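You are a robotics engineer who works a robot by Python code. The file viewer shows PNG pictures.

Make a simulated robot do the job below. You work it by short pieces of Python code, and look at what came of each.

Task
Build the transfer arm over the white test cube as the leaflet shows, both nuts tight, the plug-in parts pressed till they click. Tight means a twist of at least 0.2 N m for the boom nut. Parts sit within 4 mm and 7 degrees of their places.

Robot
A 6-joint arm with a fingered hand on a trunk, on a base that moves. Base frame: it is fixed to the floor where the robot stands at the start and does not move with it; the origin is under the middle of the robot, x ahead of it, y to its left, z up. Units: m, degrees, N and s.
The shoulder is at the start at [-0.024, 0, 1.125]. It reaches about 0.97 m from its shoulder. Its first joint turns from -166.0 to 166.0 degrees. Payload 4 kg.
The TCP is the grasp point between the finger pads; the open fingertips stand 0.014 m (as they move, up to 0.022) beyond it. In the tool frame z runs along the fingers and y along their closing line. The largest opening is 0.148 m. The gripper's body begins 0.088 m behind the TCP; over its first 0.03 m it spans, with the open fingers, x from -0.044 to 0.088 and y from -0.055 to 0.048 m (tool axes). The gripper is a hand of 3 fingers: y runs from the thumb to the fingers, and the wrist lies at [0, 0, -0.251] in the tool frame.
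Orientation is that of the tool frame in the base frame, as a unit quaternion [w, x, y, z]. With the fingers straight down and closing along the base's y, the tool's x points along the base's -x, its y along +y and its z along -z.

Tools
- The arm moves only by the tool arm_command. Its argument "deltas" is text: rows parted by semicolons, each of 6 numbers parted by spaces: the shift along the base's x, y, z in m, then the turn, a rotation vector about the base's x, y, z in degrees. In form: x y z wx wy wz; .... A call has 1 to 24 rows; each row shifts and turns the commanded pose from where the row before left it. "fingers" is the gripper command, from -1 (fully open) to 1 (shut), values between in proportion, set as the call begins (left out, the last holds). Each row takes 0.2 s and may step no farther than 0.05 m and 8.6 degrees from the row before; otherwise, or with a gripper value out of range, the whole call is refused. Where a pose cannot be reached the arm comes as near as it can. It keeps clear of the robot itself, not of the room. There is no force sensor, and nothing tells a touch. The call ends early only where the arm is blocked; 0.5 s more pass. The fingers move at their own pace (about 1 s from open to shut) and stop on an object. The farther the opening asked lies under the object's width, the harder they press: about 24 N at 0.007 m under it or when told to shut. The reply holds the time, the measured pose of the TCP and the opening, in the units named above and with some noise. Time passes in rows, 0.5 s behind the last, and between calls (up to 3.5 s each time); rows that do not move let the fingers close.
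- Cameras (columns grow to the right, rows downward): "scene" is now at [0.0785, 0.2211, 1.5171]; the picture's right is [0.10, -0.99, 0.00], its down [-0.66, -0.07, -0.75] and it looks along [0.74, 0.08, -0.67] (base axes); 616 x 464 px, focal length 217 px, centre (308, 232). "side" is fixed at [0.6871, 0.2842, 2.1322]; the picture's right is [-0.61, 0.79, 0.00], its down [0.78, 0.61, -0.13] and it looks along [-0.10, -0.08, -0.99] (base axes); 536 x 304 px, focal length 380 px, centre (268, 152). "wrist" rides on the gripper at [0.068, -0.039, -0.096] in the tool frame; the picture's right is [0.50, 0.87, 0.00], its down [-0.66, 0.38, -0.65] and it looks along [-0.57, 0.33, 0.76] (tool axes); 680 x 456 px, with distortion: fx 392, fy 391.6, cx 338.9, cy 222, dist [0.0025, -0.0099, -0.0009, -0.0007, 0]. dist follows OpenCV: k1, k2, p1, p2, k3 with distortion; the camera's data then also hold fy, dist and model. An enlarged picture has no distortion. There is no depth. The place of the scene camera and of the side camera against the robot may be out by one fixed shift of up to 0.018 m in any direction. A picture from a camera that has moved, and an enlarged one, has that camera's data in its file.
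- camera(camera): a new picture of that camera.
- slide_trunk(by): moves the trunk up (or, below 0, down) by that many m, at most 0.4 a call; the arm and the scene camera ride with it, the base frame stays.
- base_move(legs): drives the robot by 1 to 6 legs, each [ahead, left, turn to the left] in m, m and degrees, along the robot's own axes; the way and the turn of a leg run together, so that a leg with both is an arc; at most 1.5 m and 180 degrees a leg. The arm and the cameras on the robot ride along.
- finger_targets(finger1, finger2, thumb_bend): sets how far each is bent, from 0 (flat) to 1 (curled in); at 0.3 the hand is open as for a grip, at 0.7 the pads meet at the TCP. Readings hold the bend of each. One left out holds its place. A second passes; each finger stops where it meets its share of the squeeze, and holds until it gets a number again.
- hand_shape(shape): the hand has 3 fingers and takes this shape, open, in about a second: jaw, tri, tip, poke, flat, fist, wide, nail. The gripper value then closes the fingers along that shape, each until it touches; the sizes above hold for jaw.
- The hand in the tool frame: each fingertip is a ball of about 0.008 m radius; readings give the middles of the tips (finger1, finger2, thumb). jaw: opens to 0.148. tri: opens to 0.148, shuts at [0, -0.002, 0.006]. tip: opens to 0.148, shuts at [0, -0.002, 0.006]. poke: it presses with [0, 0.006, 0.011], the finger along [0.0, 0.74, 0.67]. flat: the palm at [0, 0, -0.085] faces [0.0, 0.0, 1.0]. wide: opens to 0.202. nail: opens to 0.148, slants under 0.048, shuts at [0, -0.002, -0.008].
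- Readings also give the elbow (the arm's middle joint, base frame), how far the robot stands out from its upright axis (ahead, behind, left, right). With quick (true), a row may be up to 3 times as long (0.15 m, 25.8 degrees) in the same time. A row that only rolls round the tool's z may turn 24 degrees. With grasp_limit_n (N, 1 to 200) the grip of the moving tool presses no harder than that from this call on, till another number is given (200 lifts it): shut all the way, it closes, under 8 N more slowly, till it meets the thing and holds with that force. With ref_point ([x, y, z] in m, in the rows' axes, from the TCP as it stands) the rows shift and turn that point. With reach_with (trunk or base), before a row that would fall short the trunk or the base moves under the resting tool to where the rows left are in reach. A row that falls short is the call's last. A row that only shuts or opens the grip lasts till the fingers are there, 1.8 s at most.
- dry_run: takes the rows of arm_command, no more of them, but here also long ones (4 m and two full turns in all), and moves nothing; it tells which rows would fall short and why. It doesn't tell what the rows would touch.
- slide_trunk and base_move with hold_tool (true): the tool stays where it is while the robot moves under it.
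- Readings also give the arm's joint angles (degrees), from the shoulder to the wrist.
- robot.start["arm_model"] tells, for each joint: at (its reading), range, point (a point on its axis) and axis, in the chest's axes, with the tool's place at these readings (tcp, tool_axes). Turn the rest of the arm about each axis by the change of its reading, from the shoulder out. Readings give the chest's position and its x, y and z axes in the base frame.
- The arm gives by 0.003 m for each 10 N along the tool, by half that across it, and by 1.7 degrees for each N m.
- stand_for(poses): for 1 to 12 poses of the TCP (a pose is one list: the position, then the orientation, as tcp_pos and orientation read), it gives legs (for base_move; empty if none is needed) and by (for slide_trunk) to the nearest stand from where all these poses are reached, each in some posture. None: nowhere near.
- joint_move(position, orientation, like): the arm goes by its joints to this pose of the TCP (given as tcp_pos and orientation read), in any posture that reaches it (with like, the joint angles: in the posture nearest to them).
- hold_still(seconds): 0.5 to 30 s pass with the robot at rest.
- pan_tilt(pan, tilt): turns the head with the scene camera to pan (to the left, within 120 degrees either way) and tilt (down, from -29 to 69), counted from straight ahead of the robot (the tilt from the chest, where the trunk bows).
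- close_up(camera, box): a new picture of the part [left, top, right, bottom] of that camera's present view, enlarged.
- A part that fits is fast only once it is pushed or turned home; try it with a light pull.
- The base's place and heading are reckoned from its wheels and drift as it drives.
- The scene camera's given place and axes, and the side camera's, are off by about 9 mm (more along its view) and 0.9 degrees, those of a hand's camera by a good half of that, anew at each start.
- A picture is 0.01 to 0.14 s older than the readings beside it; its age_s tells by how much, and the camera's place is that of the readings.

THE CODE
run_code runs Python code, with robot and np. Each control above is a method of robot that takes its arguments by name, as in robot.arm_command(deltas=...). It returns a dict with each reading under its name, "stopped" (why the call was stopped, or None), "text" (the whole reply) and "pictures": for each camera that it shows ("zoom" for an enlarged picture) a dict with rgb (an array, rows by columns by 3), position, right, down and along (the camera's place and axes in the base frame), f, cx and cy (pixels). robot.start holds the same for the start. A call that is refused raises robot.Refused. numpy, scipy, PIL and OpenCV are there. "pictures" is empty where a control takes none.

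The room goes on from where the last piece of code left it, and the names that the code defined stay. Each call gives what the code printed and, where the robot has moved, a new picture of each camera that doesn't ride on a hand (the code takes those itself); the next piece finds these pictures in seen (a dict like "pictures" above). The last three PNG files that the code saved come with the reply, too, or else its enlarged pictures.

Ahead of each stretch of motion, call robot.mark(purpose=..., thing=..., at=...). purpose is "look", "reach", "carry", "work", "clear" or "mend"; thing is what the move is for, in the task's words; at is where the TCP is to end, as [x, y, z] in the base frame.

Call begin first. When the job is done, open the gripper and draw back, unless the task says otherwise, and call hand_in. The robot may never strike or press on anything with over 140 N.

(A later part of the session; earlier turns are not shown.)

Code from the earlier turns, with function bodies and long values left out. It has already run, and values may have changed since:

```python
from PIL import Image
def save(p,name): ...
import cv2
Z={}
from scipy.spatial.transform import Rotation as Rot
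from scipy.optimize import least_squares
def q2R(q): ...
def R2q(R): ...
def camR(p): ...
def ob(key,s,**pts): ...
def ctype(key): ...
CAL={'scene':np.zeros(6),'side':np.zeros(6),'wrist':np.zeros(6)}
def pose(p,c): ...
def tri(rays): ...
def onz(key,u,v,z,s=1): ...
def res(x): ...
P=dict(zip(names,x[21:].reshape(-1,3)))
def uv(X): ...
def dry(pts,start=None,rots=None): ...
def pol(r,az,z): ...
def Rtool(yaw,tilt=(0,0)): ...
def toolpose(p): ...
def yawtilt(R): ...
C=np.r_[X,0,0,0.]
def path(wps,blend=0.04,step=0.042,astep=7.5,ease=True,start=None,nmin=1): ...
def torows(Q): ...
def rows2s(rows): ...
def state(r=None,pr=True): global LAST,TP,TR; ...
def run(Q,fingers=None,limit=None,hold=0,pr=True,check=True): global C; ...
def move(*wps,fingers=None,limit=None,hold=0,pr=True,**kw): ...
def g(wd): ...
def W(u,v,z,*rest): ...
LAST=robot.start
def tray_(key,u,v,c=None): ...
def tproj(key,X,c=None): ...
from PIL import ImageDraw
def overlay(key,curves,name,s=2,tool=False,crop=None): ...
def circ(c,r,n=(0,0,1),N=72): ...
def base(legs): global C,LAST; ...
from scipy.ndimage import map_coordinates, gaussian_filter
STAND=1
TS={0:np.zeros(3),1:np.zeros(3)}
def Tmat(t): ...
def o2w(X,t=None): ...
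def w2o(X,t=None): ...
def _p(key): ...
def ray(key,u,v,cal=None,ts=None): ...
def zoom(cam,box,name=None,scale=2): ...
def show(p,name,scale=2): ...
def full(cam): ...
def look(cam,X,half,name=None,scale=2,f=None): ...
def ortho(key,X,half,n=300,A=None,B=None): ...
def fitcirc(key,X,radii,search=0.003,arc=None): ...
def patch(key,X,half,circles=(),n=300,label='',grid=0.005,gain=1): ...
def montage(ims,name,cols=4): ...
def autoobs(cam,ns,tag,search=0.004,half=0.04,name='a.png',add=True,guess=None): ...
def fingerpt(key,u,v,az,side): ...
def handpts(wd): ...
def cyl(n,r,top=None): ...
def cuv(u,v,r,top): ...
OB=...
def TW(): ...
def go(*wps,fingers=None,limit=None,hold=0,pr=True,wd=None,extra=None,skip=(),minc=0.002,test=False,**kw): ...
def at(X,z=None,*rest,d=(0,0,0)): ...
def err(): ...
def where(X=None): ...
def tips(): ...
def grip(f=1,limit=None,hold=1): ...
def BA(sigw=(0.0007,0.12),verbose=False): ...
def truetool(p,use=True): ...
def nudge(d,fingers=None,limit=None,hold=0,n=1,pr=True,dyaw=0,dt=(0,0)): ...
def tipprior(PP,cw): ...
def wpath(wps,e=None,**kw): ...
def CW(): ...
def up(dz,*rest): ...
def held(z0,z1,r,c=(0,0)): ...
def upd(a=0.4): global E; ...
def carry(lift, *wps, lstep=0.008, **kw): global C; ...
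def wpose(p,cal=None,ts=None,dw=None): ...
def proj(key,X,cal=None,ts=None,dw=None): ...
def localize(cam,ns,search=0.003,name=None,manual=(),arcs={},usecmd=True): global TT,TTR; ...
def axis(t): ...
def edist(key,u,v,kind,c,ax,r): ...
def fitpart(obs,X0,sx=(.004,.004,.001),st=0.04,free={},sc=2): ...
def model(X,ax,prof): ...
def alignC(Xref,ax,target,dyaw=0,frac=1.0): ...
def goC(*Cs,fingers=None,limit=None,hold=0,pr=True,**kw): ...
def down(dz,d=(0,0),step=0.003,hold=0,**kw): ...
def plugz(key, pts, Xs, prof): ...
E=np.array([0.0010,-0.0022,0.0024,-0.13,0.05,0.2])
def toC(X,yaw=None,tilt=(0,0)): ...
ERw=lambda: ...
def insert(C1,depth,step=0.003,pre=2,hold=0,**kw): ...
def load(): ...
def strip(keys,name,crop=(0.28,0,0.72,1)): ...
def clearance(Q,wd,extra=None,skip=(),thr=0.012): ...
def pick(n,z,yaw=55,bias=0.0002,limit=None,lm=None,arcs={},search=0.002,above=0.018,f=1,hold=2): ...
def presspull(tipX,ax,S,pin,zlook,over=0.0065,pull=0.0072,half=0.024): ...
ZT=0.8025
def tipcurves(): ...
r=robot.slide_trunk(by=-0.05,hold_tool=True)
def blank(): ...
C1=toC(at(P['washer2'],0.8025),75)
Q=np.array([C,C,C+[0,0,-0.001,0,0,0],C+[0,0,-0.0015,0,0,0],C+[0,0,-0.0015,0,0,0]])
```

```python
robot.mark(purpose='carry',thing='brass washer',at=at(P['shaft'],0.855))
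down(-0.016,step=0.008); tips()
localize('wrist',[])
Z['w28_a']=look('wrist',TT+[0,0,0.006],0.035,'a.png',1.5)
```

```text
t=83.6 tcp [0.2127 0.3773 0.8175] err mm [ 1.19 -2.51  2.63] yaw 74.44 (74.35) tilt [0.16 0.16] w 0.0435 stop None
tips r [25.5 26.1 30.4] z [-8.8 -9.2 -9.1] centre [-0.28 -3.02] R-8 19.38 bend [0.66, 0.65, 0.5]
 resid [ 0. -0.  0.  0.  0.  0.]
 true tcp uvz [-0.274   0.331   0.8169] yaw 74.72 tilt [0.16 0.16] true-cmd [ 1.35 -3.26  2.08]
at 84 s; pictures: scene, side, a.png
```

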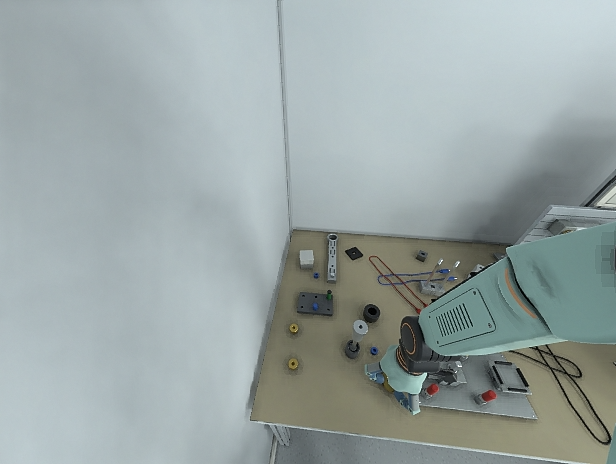

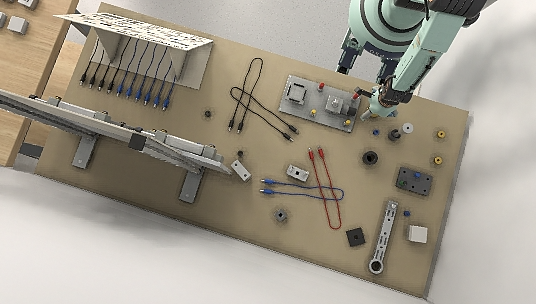

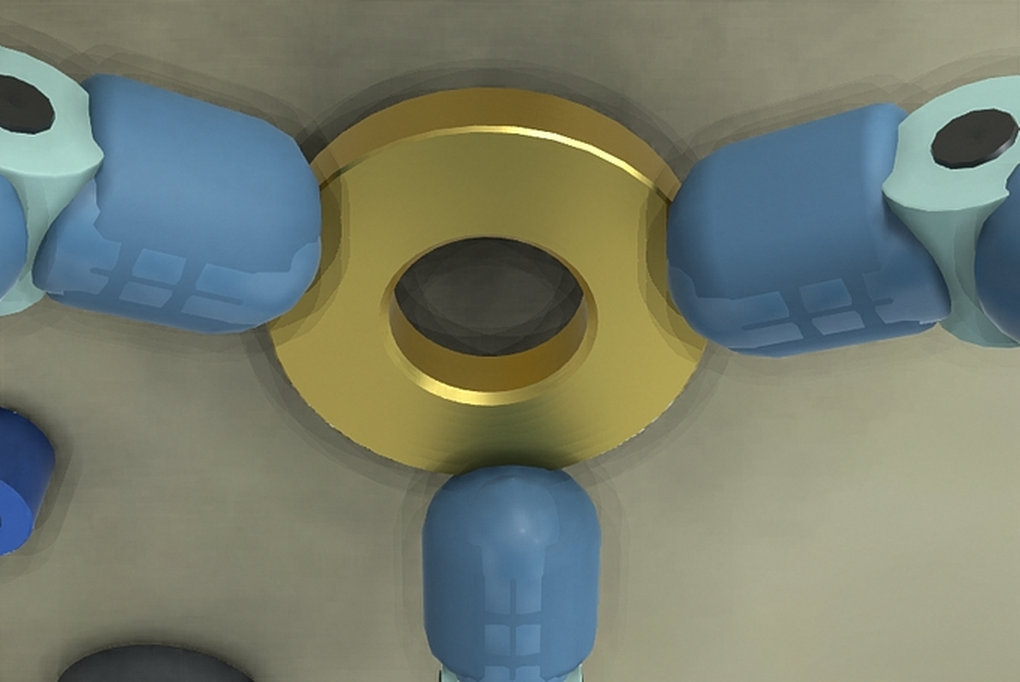

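```python
def fingermask(p):
    hsv=cv2.cvtColor(cv2.GaussianBlur(p['rgb'],(3,3),0),cv2.COLOR_RGB2HSV).astype(int); h,s,v=hsv[...,0],hsv[...,1],hsv[...,2]
    m=((h>=96)&(h<=109)&(s>70)&(v>45))|((h>=68)&(h<=90)&(s>35)&(v>110))
    m=cv2.morphologyEx(m.astype(np.uint8),cv2.MORPH_OPEN,np.ones((5,5),np.uint8)); return cv2.dilate(m,np.ones((9,9),np.uint8))
def snapfit(keys,feats,x0,sx,pts_fn,ws=(7,4,2,1.5),name=None,scale=2,verbose=True):
    # pts_fn(x,key) -> list of 3D polylines (visible edges); fits x to image edges
    x=np.array(x0,float); x0=x.copy(); sx=np.array(sx,float)
    for k in keys:
        p=Z[k]
        if '_g' not in p: p['_g']=gaussian_filter(np.sqrt(p['rgb'].astype(float)+5),(0.6,0.6,0))
        if '_m' not in p: p['_m']=fingermask(p)
    for wv in ws:
        D=[]
        for k in keys:
            p=Z[k]; H,Wd=p['_m'].shape; L=pts_fn(x,k); q=np.vstack([proj(k,l) for l in L]); tg=np.vstack([np.gradient(proj(k,l),axis=0) for l in L]); nr=np.c_[-tg[:,1],tg[:,0]]/(np.linalg.norm(tg,axis=1)[:,None]+1e-9)
            wq=wv if p['cam']=='wrist' else max(1.2,wv*0.5)
            t=np.arange(-wq-1,wq+1.01,0.25); S=q[:,None]+t[None,:,None]*nr[:,None]-0.5
            I=np.stack([map_coordinates(p['_g'][...,c],[S[...,1],S[...,0]],order=1,mode='nearest') for c in range(3)],-1)
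            G=np.linalg.norm(I[:,8:]-I[:,:-8],axis=-1); tt=t[4:-4]; j=(G*np.exp(-0.5*(tt/(wq*1.0))**2)).argmax(1); gm=G[np.arange(len(j)),j]; e=q+nr*tt[j][:,None]
            ok=(gm>0.25)&(e[:,0]>2)&(e[:,0]<Wd-2)&(e[:,1]>2)&(e[:,1]<H-2); ii=np.clip(e.astype(int),0,[Wd-1,H-1]); ok&=p['_m'][ii[:,1],ii[:,0]]==0
            D.append((k,e,nr,ok))
        def res(y):
            r=[(y-x0)/sx]
            for k,e,nr,ok in D: r.append((((np.vstack([proj(k,l) for l in pts_fn(y,k)])-e)*nr).sum(1)[ok])/(1.5 if Z[k]['cam']=='wrist' else 1.0))
            return np.concatenate(r)
        s=least_squares(res,x,x_scale=sx,loss='cauchy',f_scale=max(0.5,wv/4)); x=s.x
    sd=np.sqrt(np.diag(np.linalg.pinv(s.jac.T@s.jac)))
    if verbose: print(' snap n',[int(d[3].sum()) for d in D],'median px %.2f'%(np.median(abs(s.fun[len(x):]))*1.5))
    if name:
        ims=[]
        for k,e,nr,ok in D:
            p=Z[k]; im=Image.fromarray(p['rgb']).resize((int(p['rgb'].shape[1]*scale),int(p['rgb'].shape[0]*scale)),Image.LANCZOS); d=ImageDraw.Draw(im)
            q=np.vstack([proj(k,l) for l in pts_fn(x,k)])*scale
            for a,o_ in zip(q,ok): d.ellipse([a[0]-1.2,a[1]-1.2,a[0]+.7,a[1]+.7],fill='red' if o_ else 'yellow')
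            ims.append(im)
        montage(ims,name,len(ims))
    return x,sd
def cylpts(X,ax,key,circles,sils=()):
    o=wpose(Z[key])[0]; a=(o-X)-ax*((o-X)@ax); dist=np.linalg.norm(a); a/=dist; b=np.cross(ax,a); L=[]
    for s,r,a0,a1 in circles:
        t=np.radians(np.linspace(a0,a1,max(6,int(abs(a1-a0)/7)))); L.append(X+ax*s+r*(np.outer(np.cos(t),a)+np.outer(np.sin(t),b)))
    for s0,s1,r in sils:
        th=np.arccos(r/dist)
        for sg in (1,-1): L.append(X+np.outer(np.linspace(s0,s1,10),ax)+r*(np.cos(th)*a+sg*np.sin(th)*b))
    return L
def fitcyl(keys,X0,circles,sils=(),sx=(.002,.002,.001),st=0.04,t0=(0,0),**kw):
    x,sd=snapfit(keys,None,np.r_[X0,t0],list(sx)+[st,st],lambda x,k:cylpts(x[:3],axis(x[3:]),k,circles,sils),**kw)
    print(' pose uvz',uv(x[:3]),'lean',np.round(np.degrees(x[3:]),2),'sd',np.round(sd[:3]*1e3,2),np.round(np.degrees(sd[3:]),2),'in tool',np.round(TTR.T@(x[:3]-TT)*1e3,2))
    return x[:3],axis(x[3:])
WC=[(0,.0228,-50,50),(-.0071,.0228,-45,45),(0,.0102,-170,170),(0.0005,.0223,110,250),(-.0071,.0102,130,230)]
k='w28_a'
X,ax,_=fitpart([(k,497,125,'c',0,.0228),(k,400,463,'c',0.0005,.0223),(k,650,432,'c',0.0005,.0223),(k,490,237,'c',0,.0102),(k,490,392,'c',0,.0102),(k,390,310,'c',0,.0102),(k,586,310,'c',0,.0102),(k,497,87,'c',-.0071,.0228)],TT+[0,0,0.005],sx=(.004,.004,.003),sc=1.5)
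X,ax=fitcyl([k],X,WC,sx=(.002,.002,.002),t0=uv(ax)[:2],name='a.png',scale=1.5,ws=(3,2,1.5))
```

```text
pose uvz [-0.2724  0.333   0.8215] lean(u,v) deg [2.02 3.12] sd [0.18 0.52 0.7 ] [0.83 0.75] {}
 resid [ 0.6 -0.2 -0.1  0.9  1.4 -1.5  1.7  1.8  0.9 -3.7 -0.2 -0.8 -0.4]
 snap n [101] median px 0.55
 pose uvz [-0.273   0.3331  0.8207] lean [2.54 0.55] sd [0.1  0.29 0.41] [0.64 0.65] in tool [-0.36 -2.3  -3.74]
at 84 s; pictures: a.png
```

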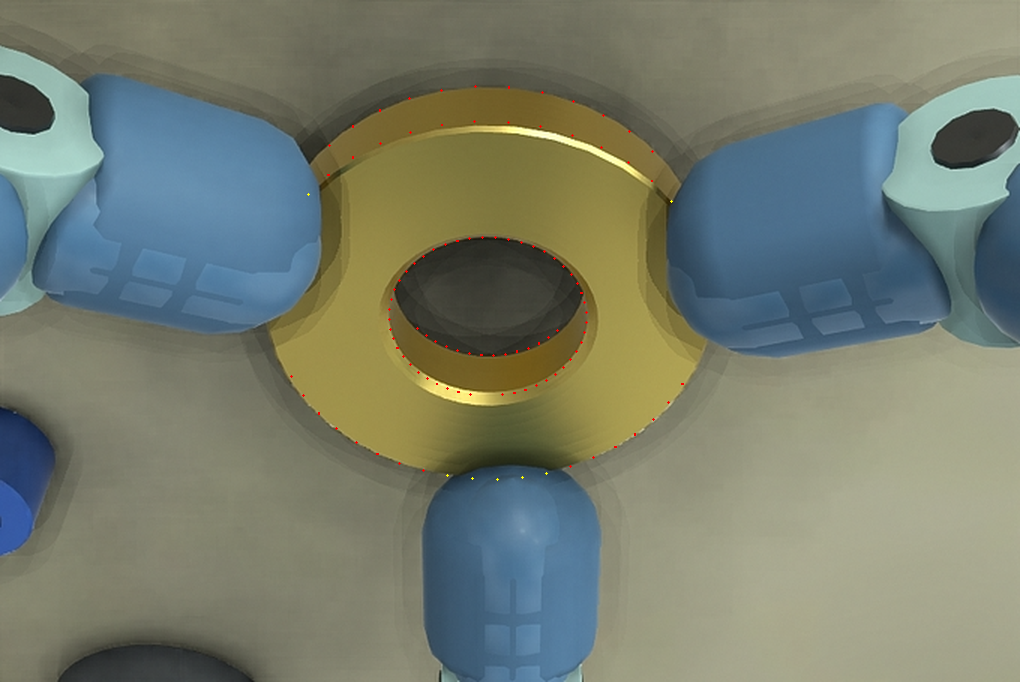

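```python
r=robot.hold_still(seconds=1.0); state(r); tips(); localize('wrist',[])
Z['w29_a']=look('wrist',TT+[0,0,0.006],0.035)
X,ax=fitcyl(['w29_a'],X,WC,sx=(.002,.002,.002),t0=uv(ax)[:2],name='a.png',scale=1.5,ws=(5,3,2,1.5))
```

```text
t=84.6 tcp [0.2129 0.3774 0.8174] err mm [ 1.33 -2.44  2.51] yaw 74.43 (74.35) tilt [0.14 0.2 ] w 0.0435 stop None
tips r [25.5 26.1 30.4] z [-8.8 -9.2 -9.1] centre [-0.28 -3.02] R-8 19.38 bend [0.66, 0.65, 0.5]
 resid [-0. -0.  0.  0.  0.  0.]
 true tcp uvz [-0.274   0.3311  0.8169] yaw 74.72 tilt [0.14 0.2 ] true-cmd [ 1.42 -3.24  2.02]
 snap n [101] median px 0.57
 pose uvz [-0.273   0.3332  0.8206] lean [2.63 0.63] sd [0.1  0.28 0.4 ] [0.59 0.65] in tool [-0.39 -2.28 -3.7 ]
at 85 s; pictures: scene, side, a.png
```

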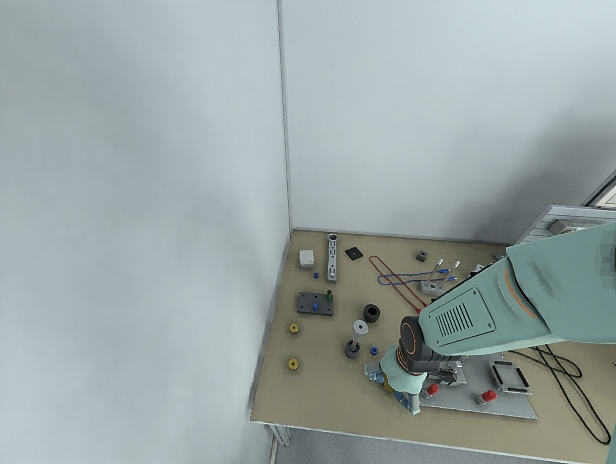

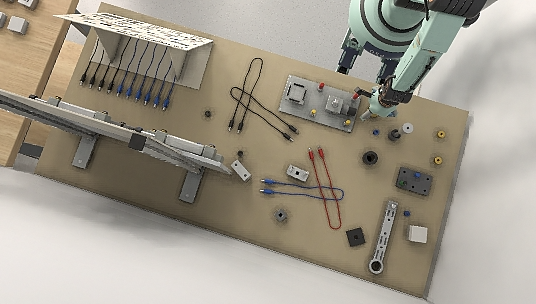

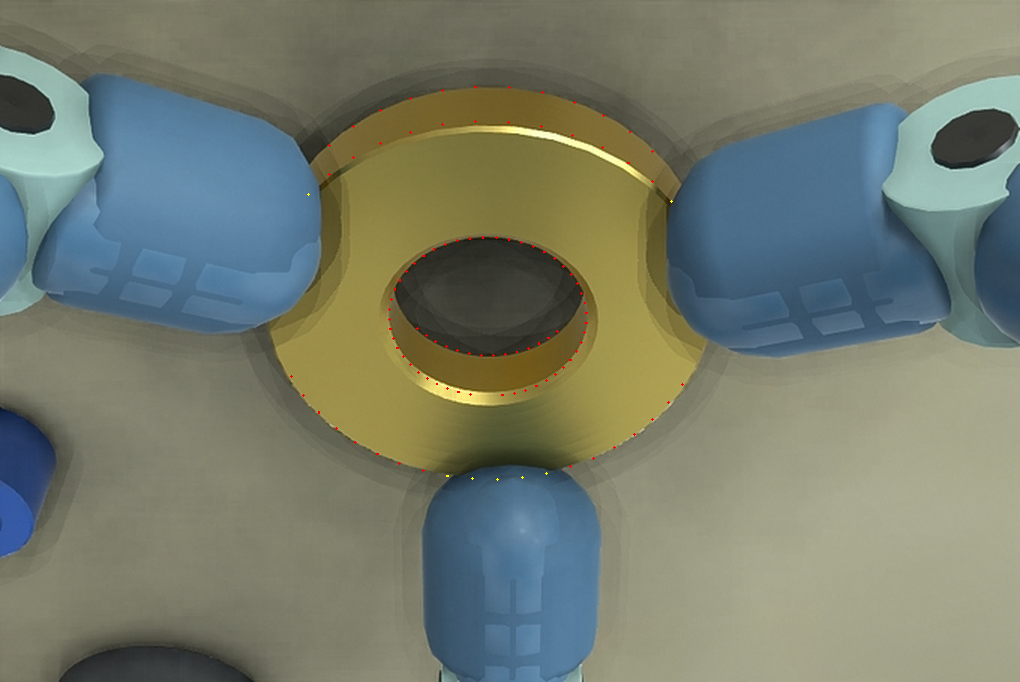

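```python
_hp=handpts
def handpts(wd,shape=None):
    shape=shape or LAST['shape']
    if shape!='nail' or wd>0.08: return _hp(wd)
    rho=wd/2+0.008; zt=-0.0085+np.clip((wd-0.048)/0.008*0.0045,0,0.014); S=[]
    ch=[np.array([rho,zt]),np.array([rho+0.02,zt-0.011]),np.array([0.065+(wd-0.048)*0.2,-0.048]),np.array([0.042,-0.09])]
    for az in (30,150,270):
        er=np.array([np.cos(np.radians(az)),np.sin(np.radians(az))])
        for i,(a,b) in enumerate(zip(ch[:-1],ch[1:])):
            for t in np.linspace(0,1,4): q=a+(b-a)*t; S.append([*(er*q[0]),q[1],0.0085 if i==0 else 0.0115])
    return np.vstack([np.array(S),_hp(wd)[-5:]])
OB['gear']=[(c,r,0.8515) for c,r,t in OB['gear']]; OB['shaft']=cyl('shaft',.009)
ring=np.array([[0.02*np.cos(a),0.02*np.sin(a)-0.002,0.001,0.004] for a in np.linspace(0,6.28,12)])
X_t=TTR.T@(X-TT); off=Rtool(55)@X_t; off[2]=0
go(up(0.098),at(P['shaft']-off,0.917,55),at(P['shaft']-off,0.902,55),blend=[0.035,0.012],step=0.025,astep=5,extra=ring,skip=['shaft'],hold=1); upd(); tips()
localize('wrist',[])
Z['w30_a']=look('wrist',TT+[0,0,-0.012],0.045)
X,ax=fitcyl(['w30_a'],TT+TTR@X_t,WC,sx=(.002,.002,.002),t0=uv(ax)[:2],name='a.png',scale=2,ws=(5,3,2,1.5))
Z['s30']=look('scene',P['shaft'],0.03,'b.png',1.5)
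```

```text
12 rows; near: {'table': 8.8}
t=87.6 tcp [0.2898 0.2576 0.9016] err mm [ 0.66 -1.43  1.17] yaw 54.75 (54.69) tilt [-0.35  0.01] w 0.0434 stop None
E [ 1.1  -2.86  1.29] [0.04 0.07 0.33] last [ 1.2  -2.37  0.91]
tips r [25.3 25.2 30.3] z [-9.2 -8.4 -7.6] centre [-0.01 -3.24] R-8 19.06 bend [0.66, 0.65, 0.5]
 resid [0. 0. 0. 0. 0. 0.]
 true tcp uvz [-0.1344  0.3615  0.9015] yaw 55.04 tilt [-0.35  0.01] true-cmd [ 1.16 -2.58  1.07]
 snap n [100] median px 0.42
 pose uvz [-0.1325  0.3633  0.9048] lean [ 2.96 -0.35] sd [0.08 0.31 0.44] [0.61 0.63] in tool [-0.43 -2.6  -3.27]
at 88 s; pictures: scene, side, a.png, b.png
```

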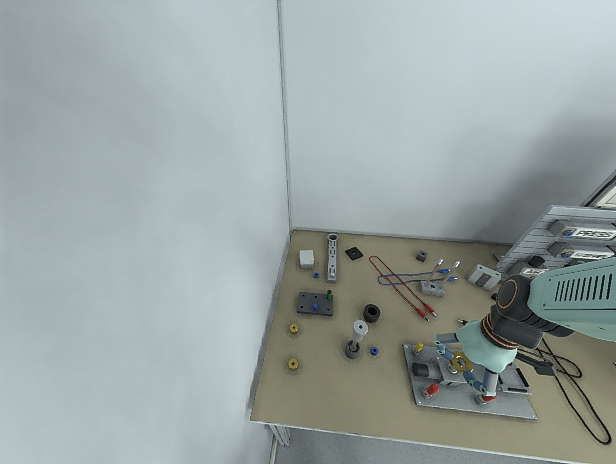

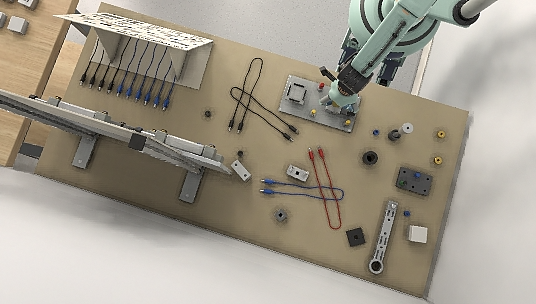

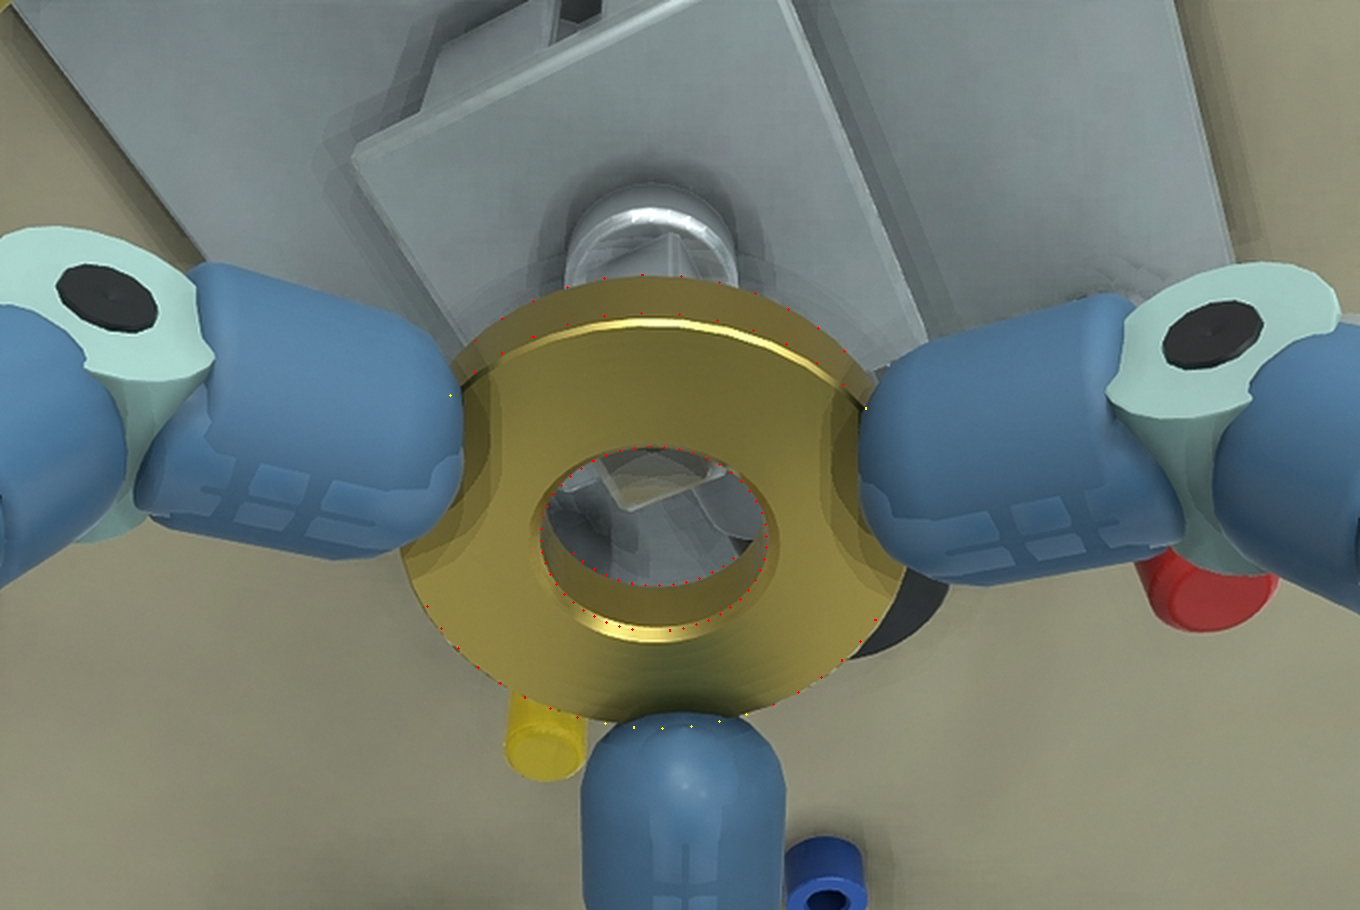

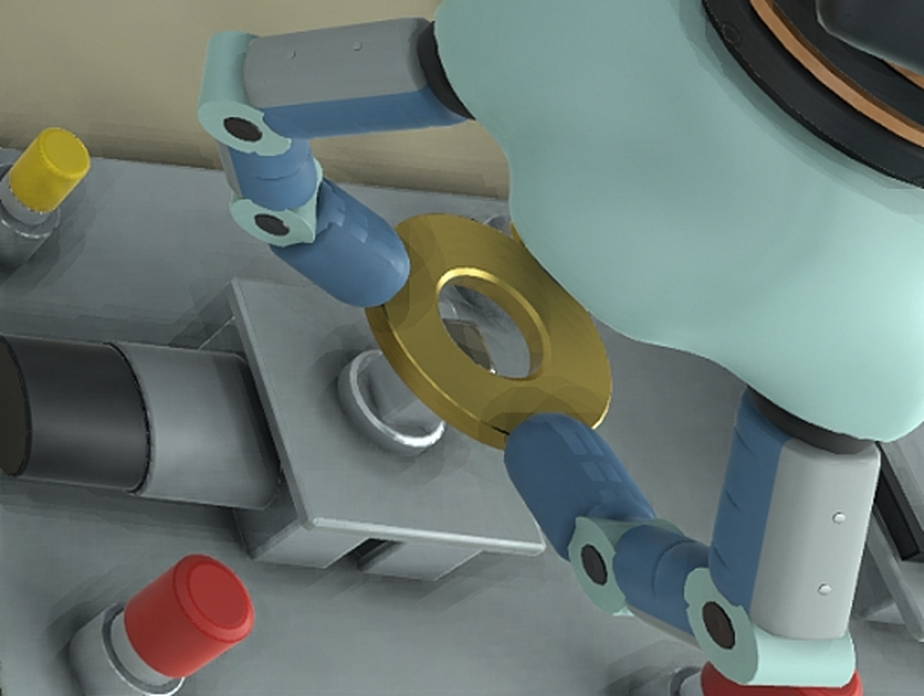

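```python
SH=np.mean([P[n] for n in ('sFL','sFR','sBL','sBR')],0); print(uv(SH),uv(P['shaft']))
# collar dimensions from the first close view
k='w0_a'
Xc,axc,fr=fitpart([(k,196,501,'c',0,'r'),(k,259,560,'s',0,'r'),(k,124,555,'c','h','r'),(k,185,519,'c','h','r'),(k,247,575,'c','h','r')],np.array(at(SH,0.8515)),sx=(.0004,.0004,.0003),st=0.001,free=dict(r=(.0098,.001),h=(.007,.003)))
localize('wrist',['blueA'],manual=[('w30_a','yelBL',545/2,751/2)])
k='w30_a'
Xc,axc,fr=fitpart([(k,651,184,'c',0,'r'),(k,566,262,'s',0,'r'),(k,738,262,'s',0,'r'),(k,651,207,'c','h','r')],np.array(at(SH,0.8515)),sx=(.002,.002,.0003),st=0.001,free=dict(r=(.0098,.001),h=(.007,.003)))
X,ax=fitcyl(['w30_a'],TT+TTR@X_t,WC,sx=(.002,.002,.002),t0=uv(ax)[:2],ws=(5,3,2,1.5)); blank()
print(uv(X-SH)*1e3)
```

```text
[-0.1323  0.3624  0.8303] [-0.1322  0.3627  0.8912]
pose uvz [-0.1315  0.3633  0.8523] lean(u,v) deg [0. 0.] sd [0.28 0.11 0.24] [0.06 0.06] {'r': np.float64(10.19), 'h': np.float64(5.08)}
 resid [ 2.9 -1.1  2.6  0.   0.   0.4 -0.6 -1.4  0.2  0.8  0.5 -0.1]
  blueA [-0.69  0.55] r [4.34 9.12]
 resid [ 1.1  0.7  0.3  0.1  0.3 -0.2 -0.2 -0.5  0.6  0.8]
 true tcp uvz [-0.1351  0.361   0.9017] yaw 55.08 tilt [-0.35  0.02] true-cmd [ 0.48 -2.09  1.2 ]
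pose uvz [-0.1331  0.3631  0.8515] lean(u,v) deg [0. 0.] sd [0.11 0.27 0.3 ] [0.06 0.06] {'r': np.float64(10.18), 'h': np.float64(6.0)}
 resid [ 0.2  0.5  0.   0.   0.   0.4 -0.3 -0.1  0.1  0.1  0. ]
 snap n [100] median px 0.42
 pose uvz [-0.1333  0.3628  0.9049] lean [ 3.01 -0.41] sd [0.08 0.3  0.44] [0.61 0.64] in tool [-0.48 -2.57 -3.2 ]
[-0.9746  0.4552 74.5548]
at 88 s; pictures: n.png
```

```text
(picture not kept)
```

```python
tg=np.array([Xc[0],Xc[1],0.8595])
C1=alignC(X,ax,tg,frac=0.9)
goC(C1+[0,0,0.041,0,0,0],C1+[0,0,0.012,0,0,0],C1,step=0.009,astep=3,blend=0.002); load(); tips()
localize('wrist',['blueA'])
Z['w31_a']=look('wrist',tg,0.035)
X,ax=fitcyl(['w31_a'],TT+TTR@X_t,WC[:2]+WC[3:4],sx=(.002,.002,.002),name='a.png',scale=1.5,ws=(7,5,3,2,1.5))
```

```text
t=89.2 tcp [0.2907 0.2552 0.856 ] err mm [ 1.25 -3.64  0.96] yaw 54.74 (54.69) tilt [-2.55 -0.57] w 0.0434 stop None
z give mm -0.7 (~-2 N)
tips r [25.3 25.2 30.3] z [-9.2 -8.4 -7.6] centre [-0.01 -3.24] R-8 19.06 bend [0.66, 0.65, 0.5]
  blueA [1.71 0.19] r [4.22 9.04]
 resid [ 0.6  0.5 -0.3 -0.5  0.5 -0.1  0.2  0.2]
 true tcp uvz [-0.1339  0.3611  0.8563] yaw 55.07 tilt [-2.49 -0.56] true-cmd [ 0.7  -3.03  1.29]
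 snap n [40] median px 0.03
 pose uvz [-0.1314  0.3625  0.8614] lean [-1.25  1.15] sd [0.09 0.27 0.43] [0.5  0.46] in tool [ 0.39 -2.96 -4.98]
at 89 s; pictures: scene, side, a.png
```

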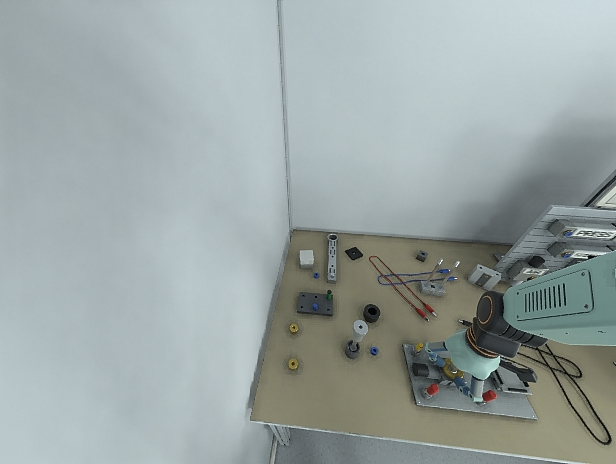

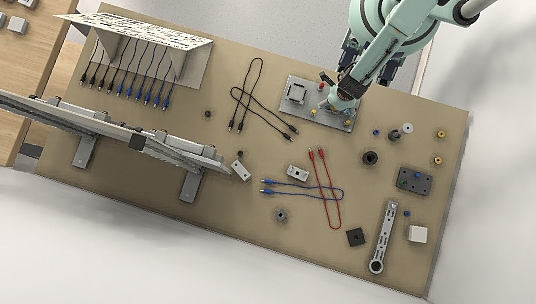

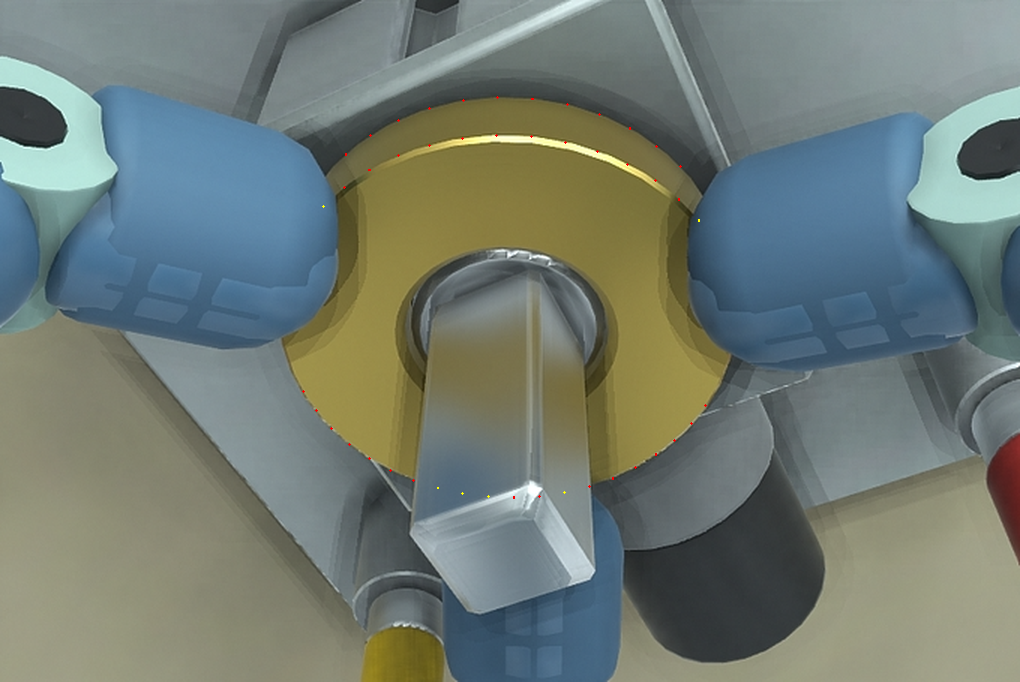

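```python
robot.mark(purpose='clear',thing='brass washer',at=at(P['shaft'],0.93))
down(-0.001,fingers=g(0.057),limit=200,hold=1)
robot.mark(purpose='reach',thing='white test cube',at=W(-0.523,0.703,0.835))
go(up(0.075),W(-0.2,0.47,0.97,50),blend=0.03,skip=['shaft','gear'],wd=0.057)
Z['d_b']=zoom('side',[330,0,470,100],'a.png',2.5)
Z['s32']=look('scene',at(P['shaft'],0.86),0.03,'b.png',1.5)
print(LAST['chest position'],LAST['chest axes'])
```

```text
t=90.1 tcp [0.2904 0.2542 0.8582] err mm [ 0.88 -4.63  2.19] yaw 54.70 (54.69) tilt [-2.54 -0.62] w 0.0519 stop None
7 rows; near: {'motor': 2.5, 'yelBL': 9.9, 'yelBR': 11.5}
t=92.0 tcp [0.3703 0.3572 0.9714] err mm [ 2.4  -1.61  2.68] yaw 49.76 (49.67) tilt [ 0.01 -0.28] w 0.056 stop None
[-0.1034, 0.2349, 1.0778] [[0.9245, 0.342, -0.1684], [-0.347, 0.9379, 0.0], [0.1579, 0.0584, 0.9857]]
at 92 s; pictures: scene, side, a.png, b.png
```

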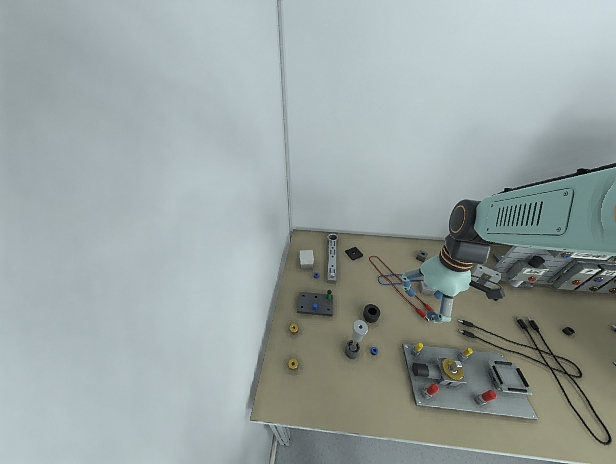

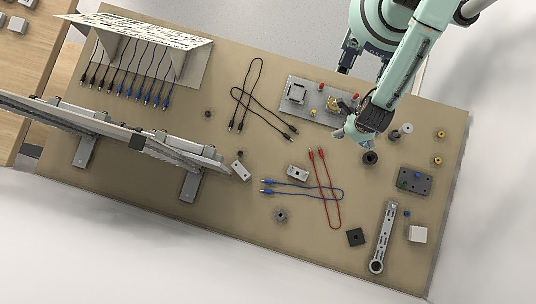

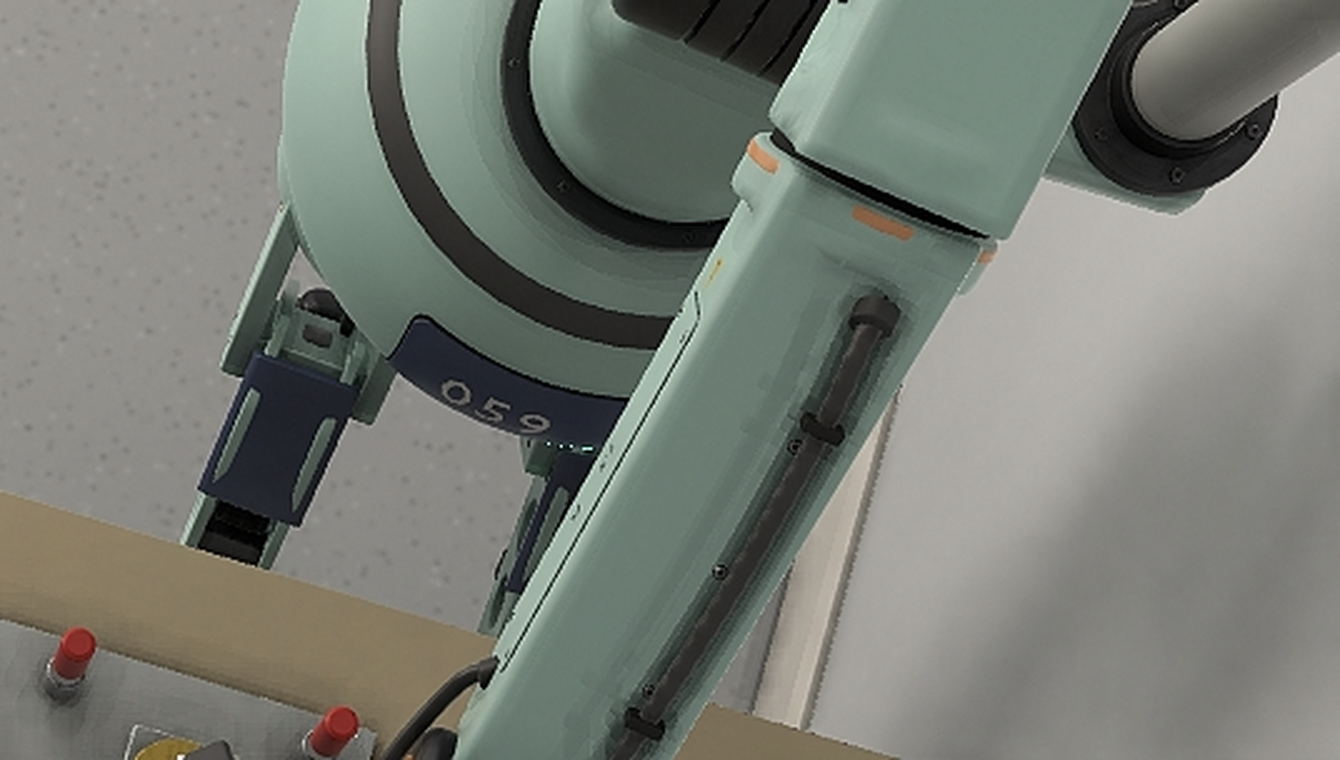

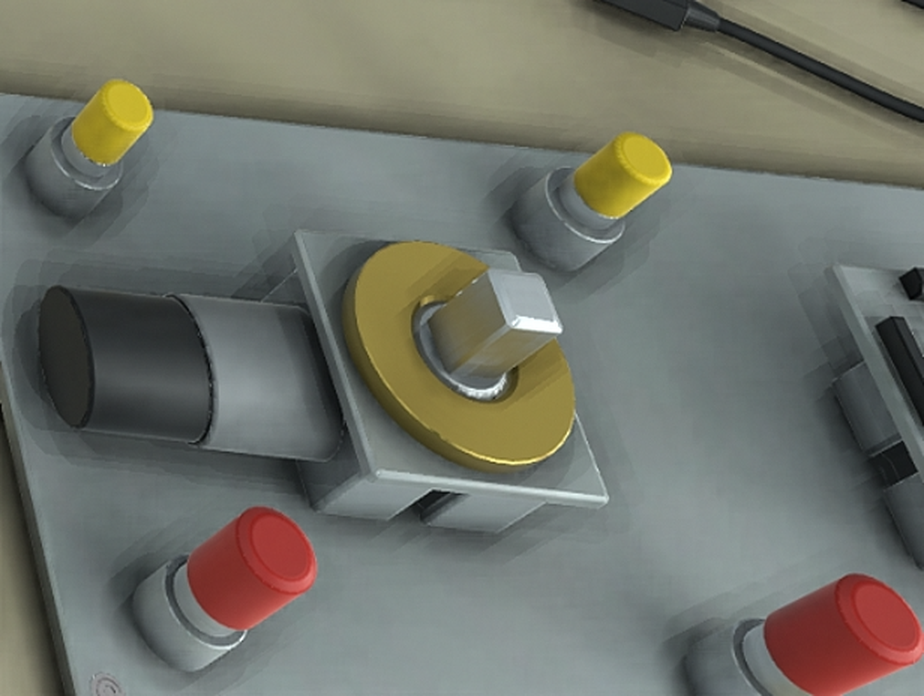

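```python
cp=o2w(LAST['chest position']); CA=np.array(LAST['chest axes']); cx_,cz_=CA[:,0],CA[:,2]
if abs(cx_[2])<0.05 or cz_[2]<0.9: print('axes?')
cx_=np.array([0.9245,0.342,-0.1684]); cz_=np.array([0.1579,0.0584,0.9857])
for h in (0.1675,0.2,0.25,0.3,0.35):
    A=cp+0.03*cx_-h*cz_; print(h,uv(A),proj('d_b',A)*2.5,proj('d_b',cp-h*cz_)*2.5)
for z in (0.7,0.75,0.8,0.85,0.9): print(z,'panel edge',uv(onz('d_b',520,438,z,2.5)),'left sil',uv(onz('d_b',281,110,z,2.5)),'thigh',uv(onz('d_b',262,355,z,2.5)))
print('bench edge',uv(onz('d_b',200,552,ZT,2.5)))
# triangulate the '5' of 059 from the start picture and this one (robot moved, so use the chest frame)
def inchest(key,u,v,cpos,R):
    o,d=ray(key,u/2.5,v/2.5); return R.T@(o-cpos),R.T@d
Ra=np.array(robot.start['chest axes']).T; Rb=np.array(LAST['chest axes']).T
for a,b,nm in (((378,84),(494,409),'5'),((495,157),None,''),((328,52),(388,357),'corner')):
    if b is None: continue
    X=tri([inchest('d_robot',*a,np.array(robot.start['chest position']),Ra),inchest('d_b',*b,cp,Rb)]); print(nm,X,uv(cp+Rb@X))
Z['s33']=look('scene',W(-0.45,0.73,0.82),0.1,'a.png',2)
Z['d33']=look('side',W(-0.523,0.703,0.83),0.04,'b.png',2)
```

```text
0.1675 [-0.2522 -0.0134  0.9076] [679.9587  64.9592] [701.1096   0.6379]
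0.2 [-0.2522 -0.0189  0.8756] [659.2372  89.2978] [679.8535  26.5626]
0.25 [-0.2523 -0.0273  0.8263] [629.2496 124.5198] [649.0944  64.0775]
0.3 [-0.2524 -0.0358  0.777 ] [601.3441 157.2963] [620.4729  98.9853]
0.35 [-0.2525 -0.0442  0.7278] [575.3111 187.8734] [593.7737 131.5486]
0.7 panel edge [-0.2654  0.0813  0.7   ] left sil [-0.0977 -0.0555  0.7   ] thigh [-0.1252  0.0778  0.7   ]
0.75 panel edge [-0.2567  0.1046  0.75  ] left sil [-0.0948 -0.0275  0.75  ] thigh [-0.1214  0.1012  0.75  ]
0.8 panel edge [-0.248   0.1279  0.8   ] left sil [-0.092   0.0006  0.8   ] thigh [-0.1176  0.1246  0.8   ]
0.85 panel edge [-0.2394  0.1512  0.85  ] left sil [-0.0892  0.0287  0.85  ] thigh [-0.1138  0.1481  0.85  ]
0.9 panel edge [-0.2307  0.1745  0.9   ] left sil [-0.0863  0.0568  0.9   ] thigh [-0.11    0.1715  0.9   ]
bench edge [-0.1161  0.23    0.8025]
5 [ 0.1713 -0.0155 -0.2705] [-0.2356  0.1084  0.7824]
corner [ 0.1534 -0.0679 -0.3183] [-0.1834  0.0822  0.7382]
at 92 s; pictures: a.png, b.png
```

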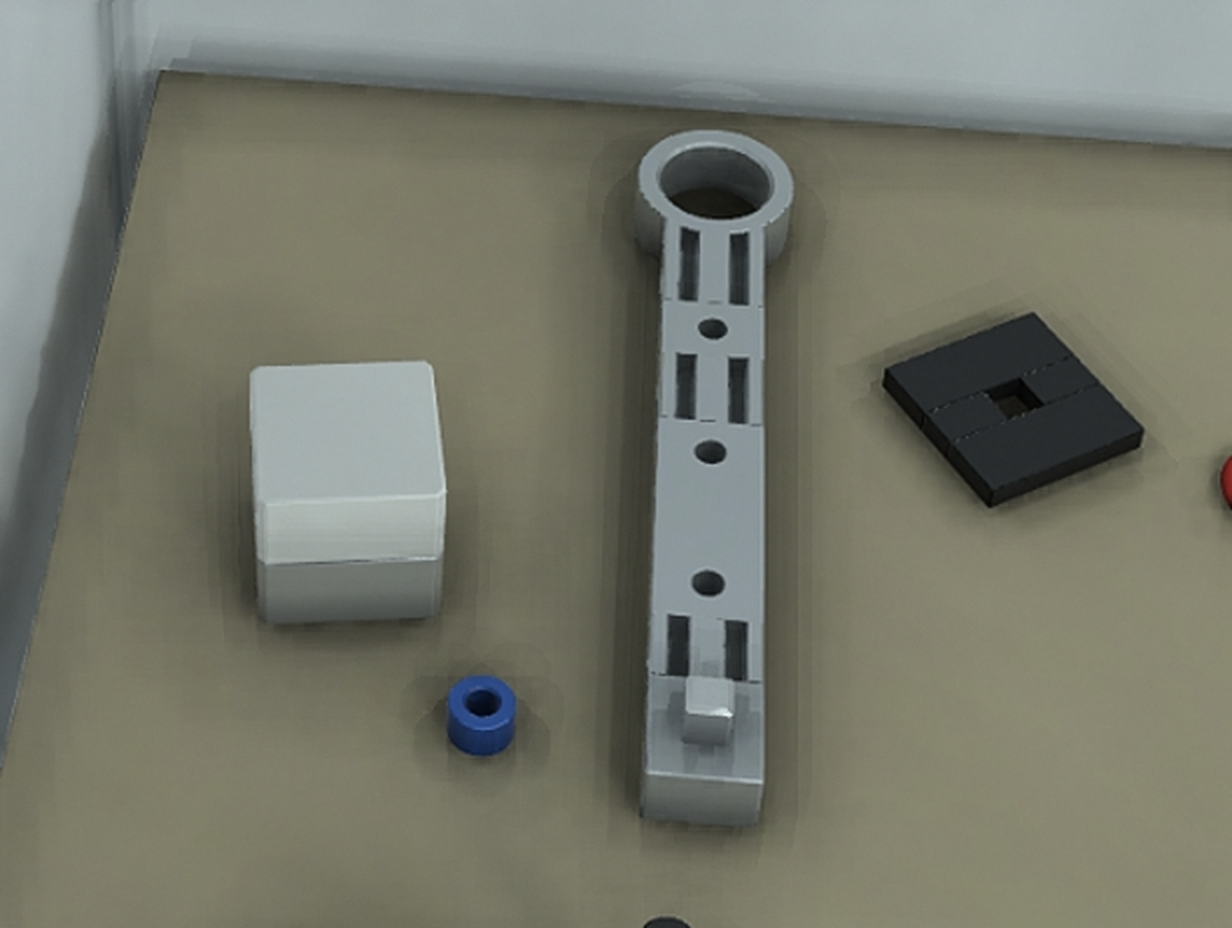

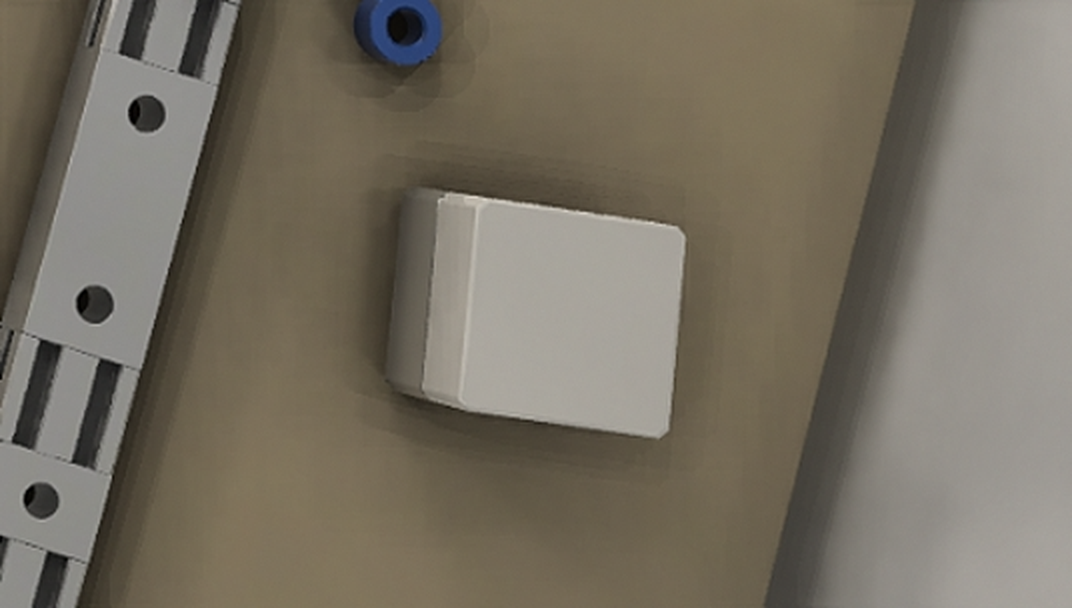

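```python
localize('scene',['blueA','nut1','nut2','ring','blueB','blk2'],search=0.005)
def base(legs):
    global C,LAST,STAND,E
    e=(TP+np.array(LAST['tcp_pos']))/2-C[:3]; y0,_=yawtilt(TR)
    r=robot.base_move(legs=legs); LAST=r; print({k:r[k] for k in ('stopped','robot x, y, heading','stands out','chest position','joint angles')})
    p=robot.camera(camera='wrist')['pictures']['wrist']; X,R=toolpose(p); y1,_=yawtilt(R)
    dy=(y1-y0+180)%360-180; Rz=Rot.from_euler('z',dy,degrees=True).as_matrix()
    C[:3]=(X+np.array(r['tcp_pos']))/2-Rz@e; C[3]+=dy; C[4:]=Rz[:2,:2]@C[4:]
    STAND+=1; TS[STAND]=TS[STAND-1].copy(); CAL['scene%d'%STAND]=CAL['scene%d'%(STAND-1)].copy(); state(r)
base([[0.08,-0.012,0]])
r=robot.hand_shape(shape='jaw'); state(r)
autoobs('scene',['blueA','blueB','nut1','nut2','ring','h1','blk1','blk2','stem','bush'],'sB',search=0.006,name='a.png')
Z['w34']=full('wrist'); show('w34','b.png',1.5)
```

```text
blueA [ 0.02 -0.16] r [4.46 8.92]
  nut1 [ 0.04 -0.16] r [ 4.45 11.92]
  nut2 [ 0.05 -0.12] r [ 4.41 11.84]
  ring [-0.07 -0.17] r [16.82 24.  ]
  blueB [-0.03  0.  ] r [4.26 8.92]
  blk2 [-0.07 -0.07] r [ 4.2 10. ]
 resid [-0.2 -0.1  0.2  0.   0.1  0.  -0.  -0.3 -0.1 -0.1 -0.2  0.1  0.2 -0.1  0.1  0.5  0.  -0. ]
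{'stopped': None, 'robot x, y, heading': [0.0355, 0.2745, 20.4], 'stands out': [0.469, 0.302, 0.33, 0.26], 'chest position': [-0.0227, 0.2522, 1.0773], 'joint angles': [6.8, 10.6, 0.0, 109.1, 1.4, 50.3, -127.1]}
t=93.5 tcp [0.4502 0.3735 0.9721] err mm [ 2.31 -1.51  3.47] yaw 49.75 (49.66) tilt [ 0.07 -0.28] w 0.056 stop None
t=94.4 tcp [0.4507 0.3732 0.9713] err mm [ 2.84 -1.81  2.66] yaw 49.85 (49.66) tilt [ 0.06 -0.31] w 0.1372 stop None
blueA d(u,v) mm [0.47 0.73] r [4.34 8.88]
blueB d(u,v) mm [0.95 1.15] r [4.34 8.92]
nut1 d(u,v) mm [0.49 1.1 ] r [ 4.33 11.92]
nut2 d(u,v) mm [0.73 1.1 ] r [ 4.45 11.84]
ring d(u,v) mm [1.23 0.82] r [16.86 23.96]
h1 d(u,v) mm [0.92 1.13] r [4.44]
blk1 d(u,v) mm [1.07 0.15] r [4.2  9.96]
blk2 d(u,v) mm [ 0.68 -0.14] r [4.24 9.96]
stem d(u,v) mm [0.84 1.1 ] r [ 4.12 16.88]
bush d(u,v) mm [0.66 1.08] r [12.94 23.92]
at 95 s; pictures: scene, side, a.png, b.png
```

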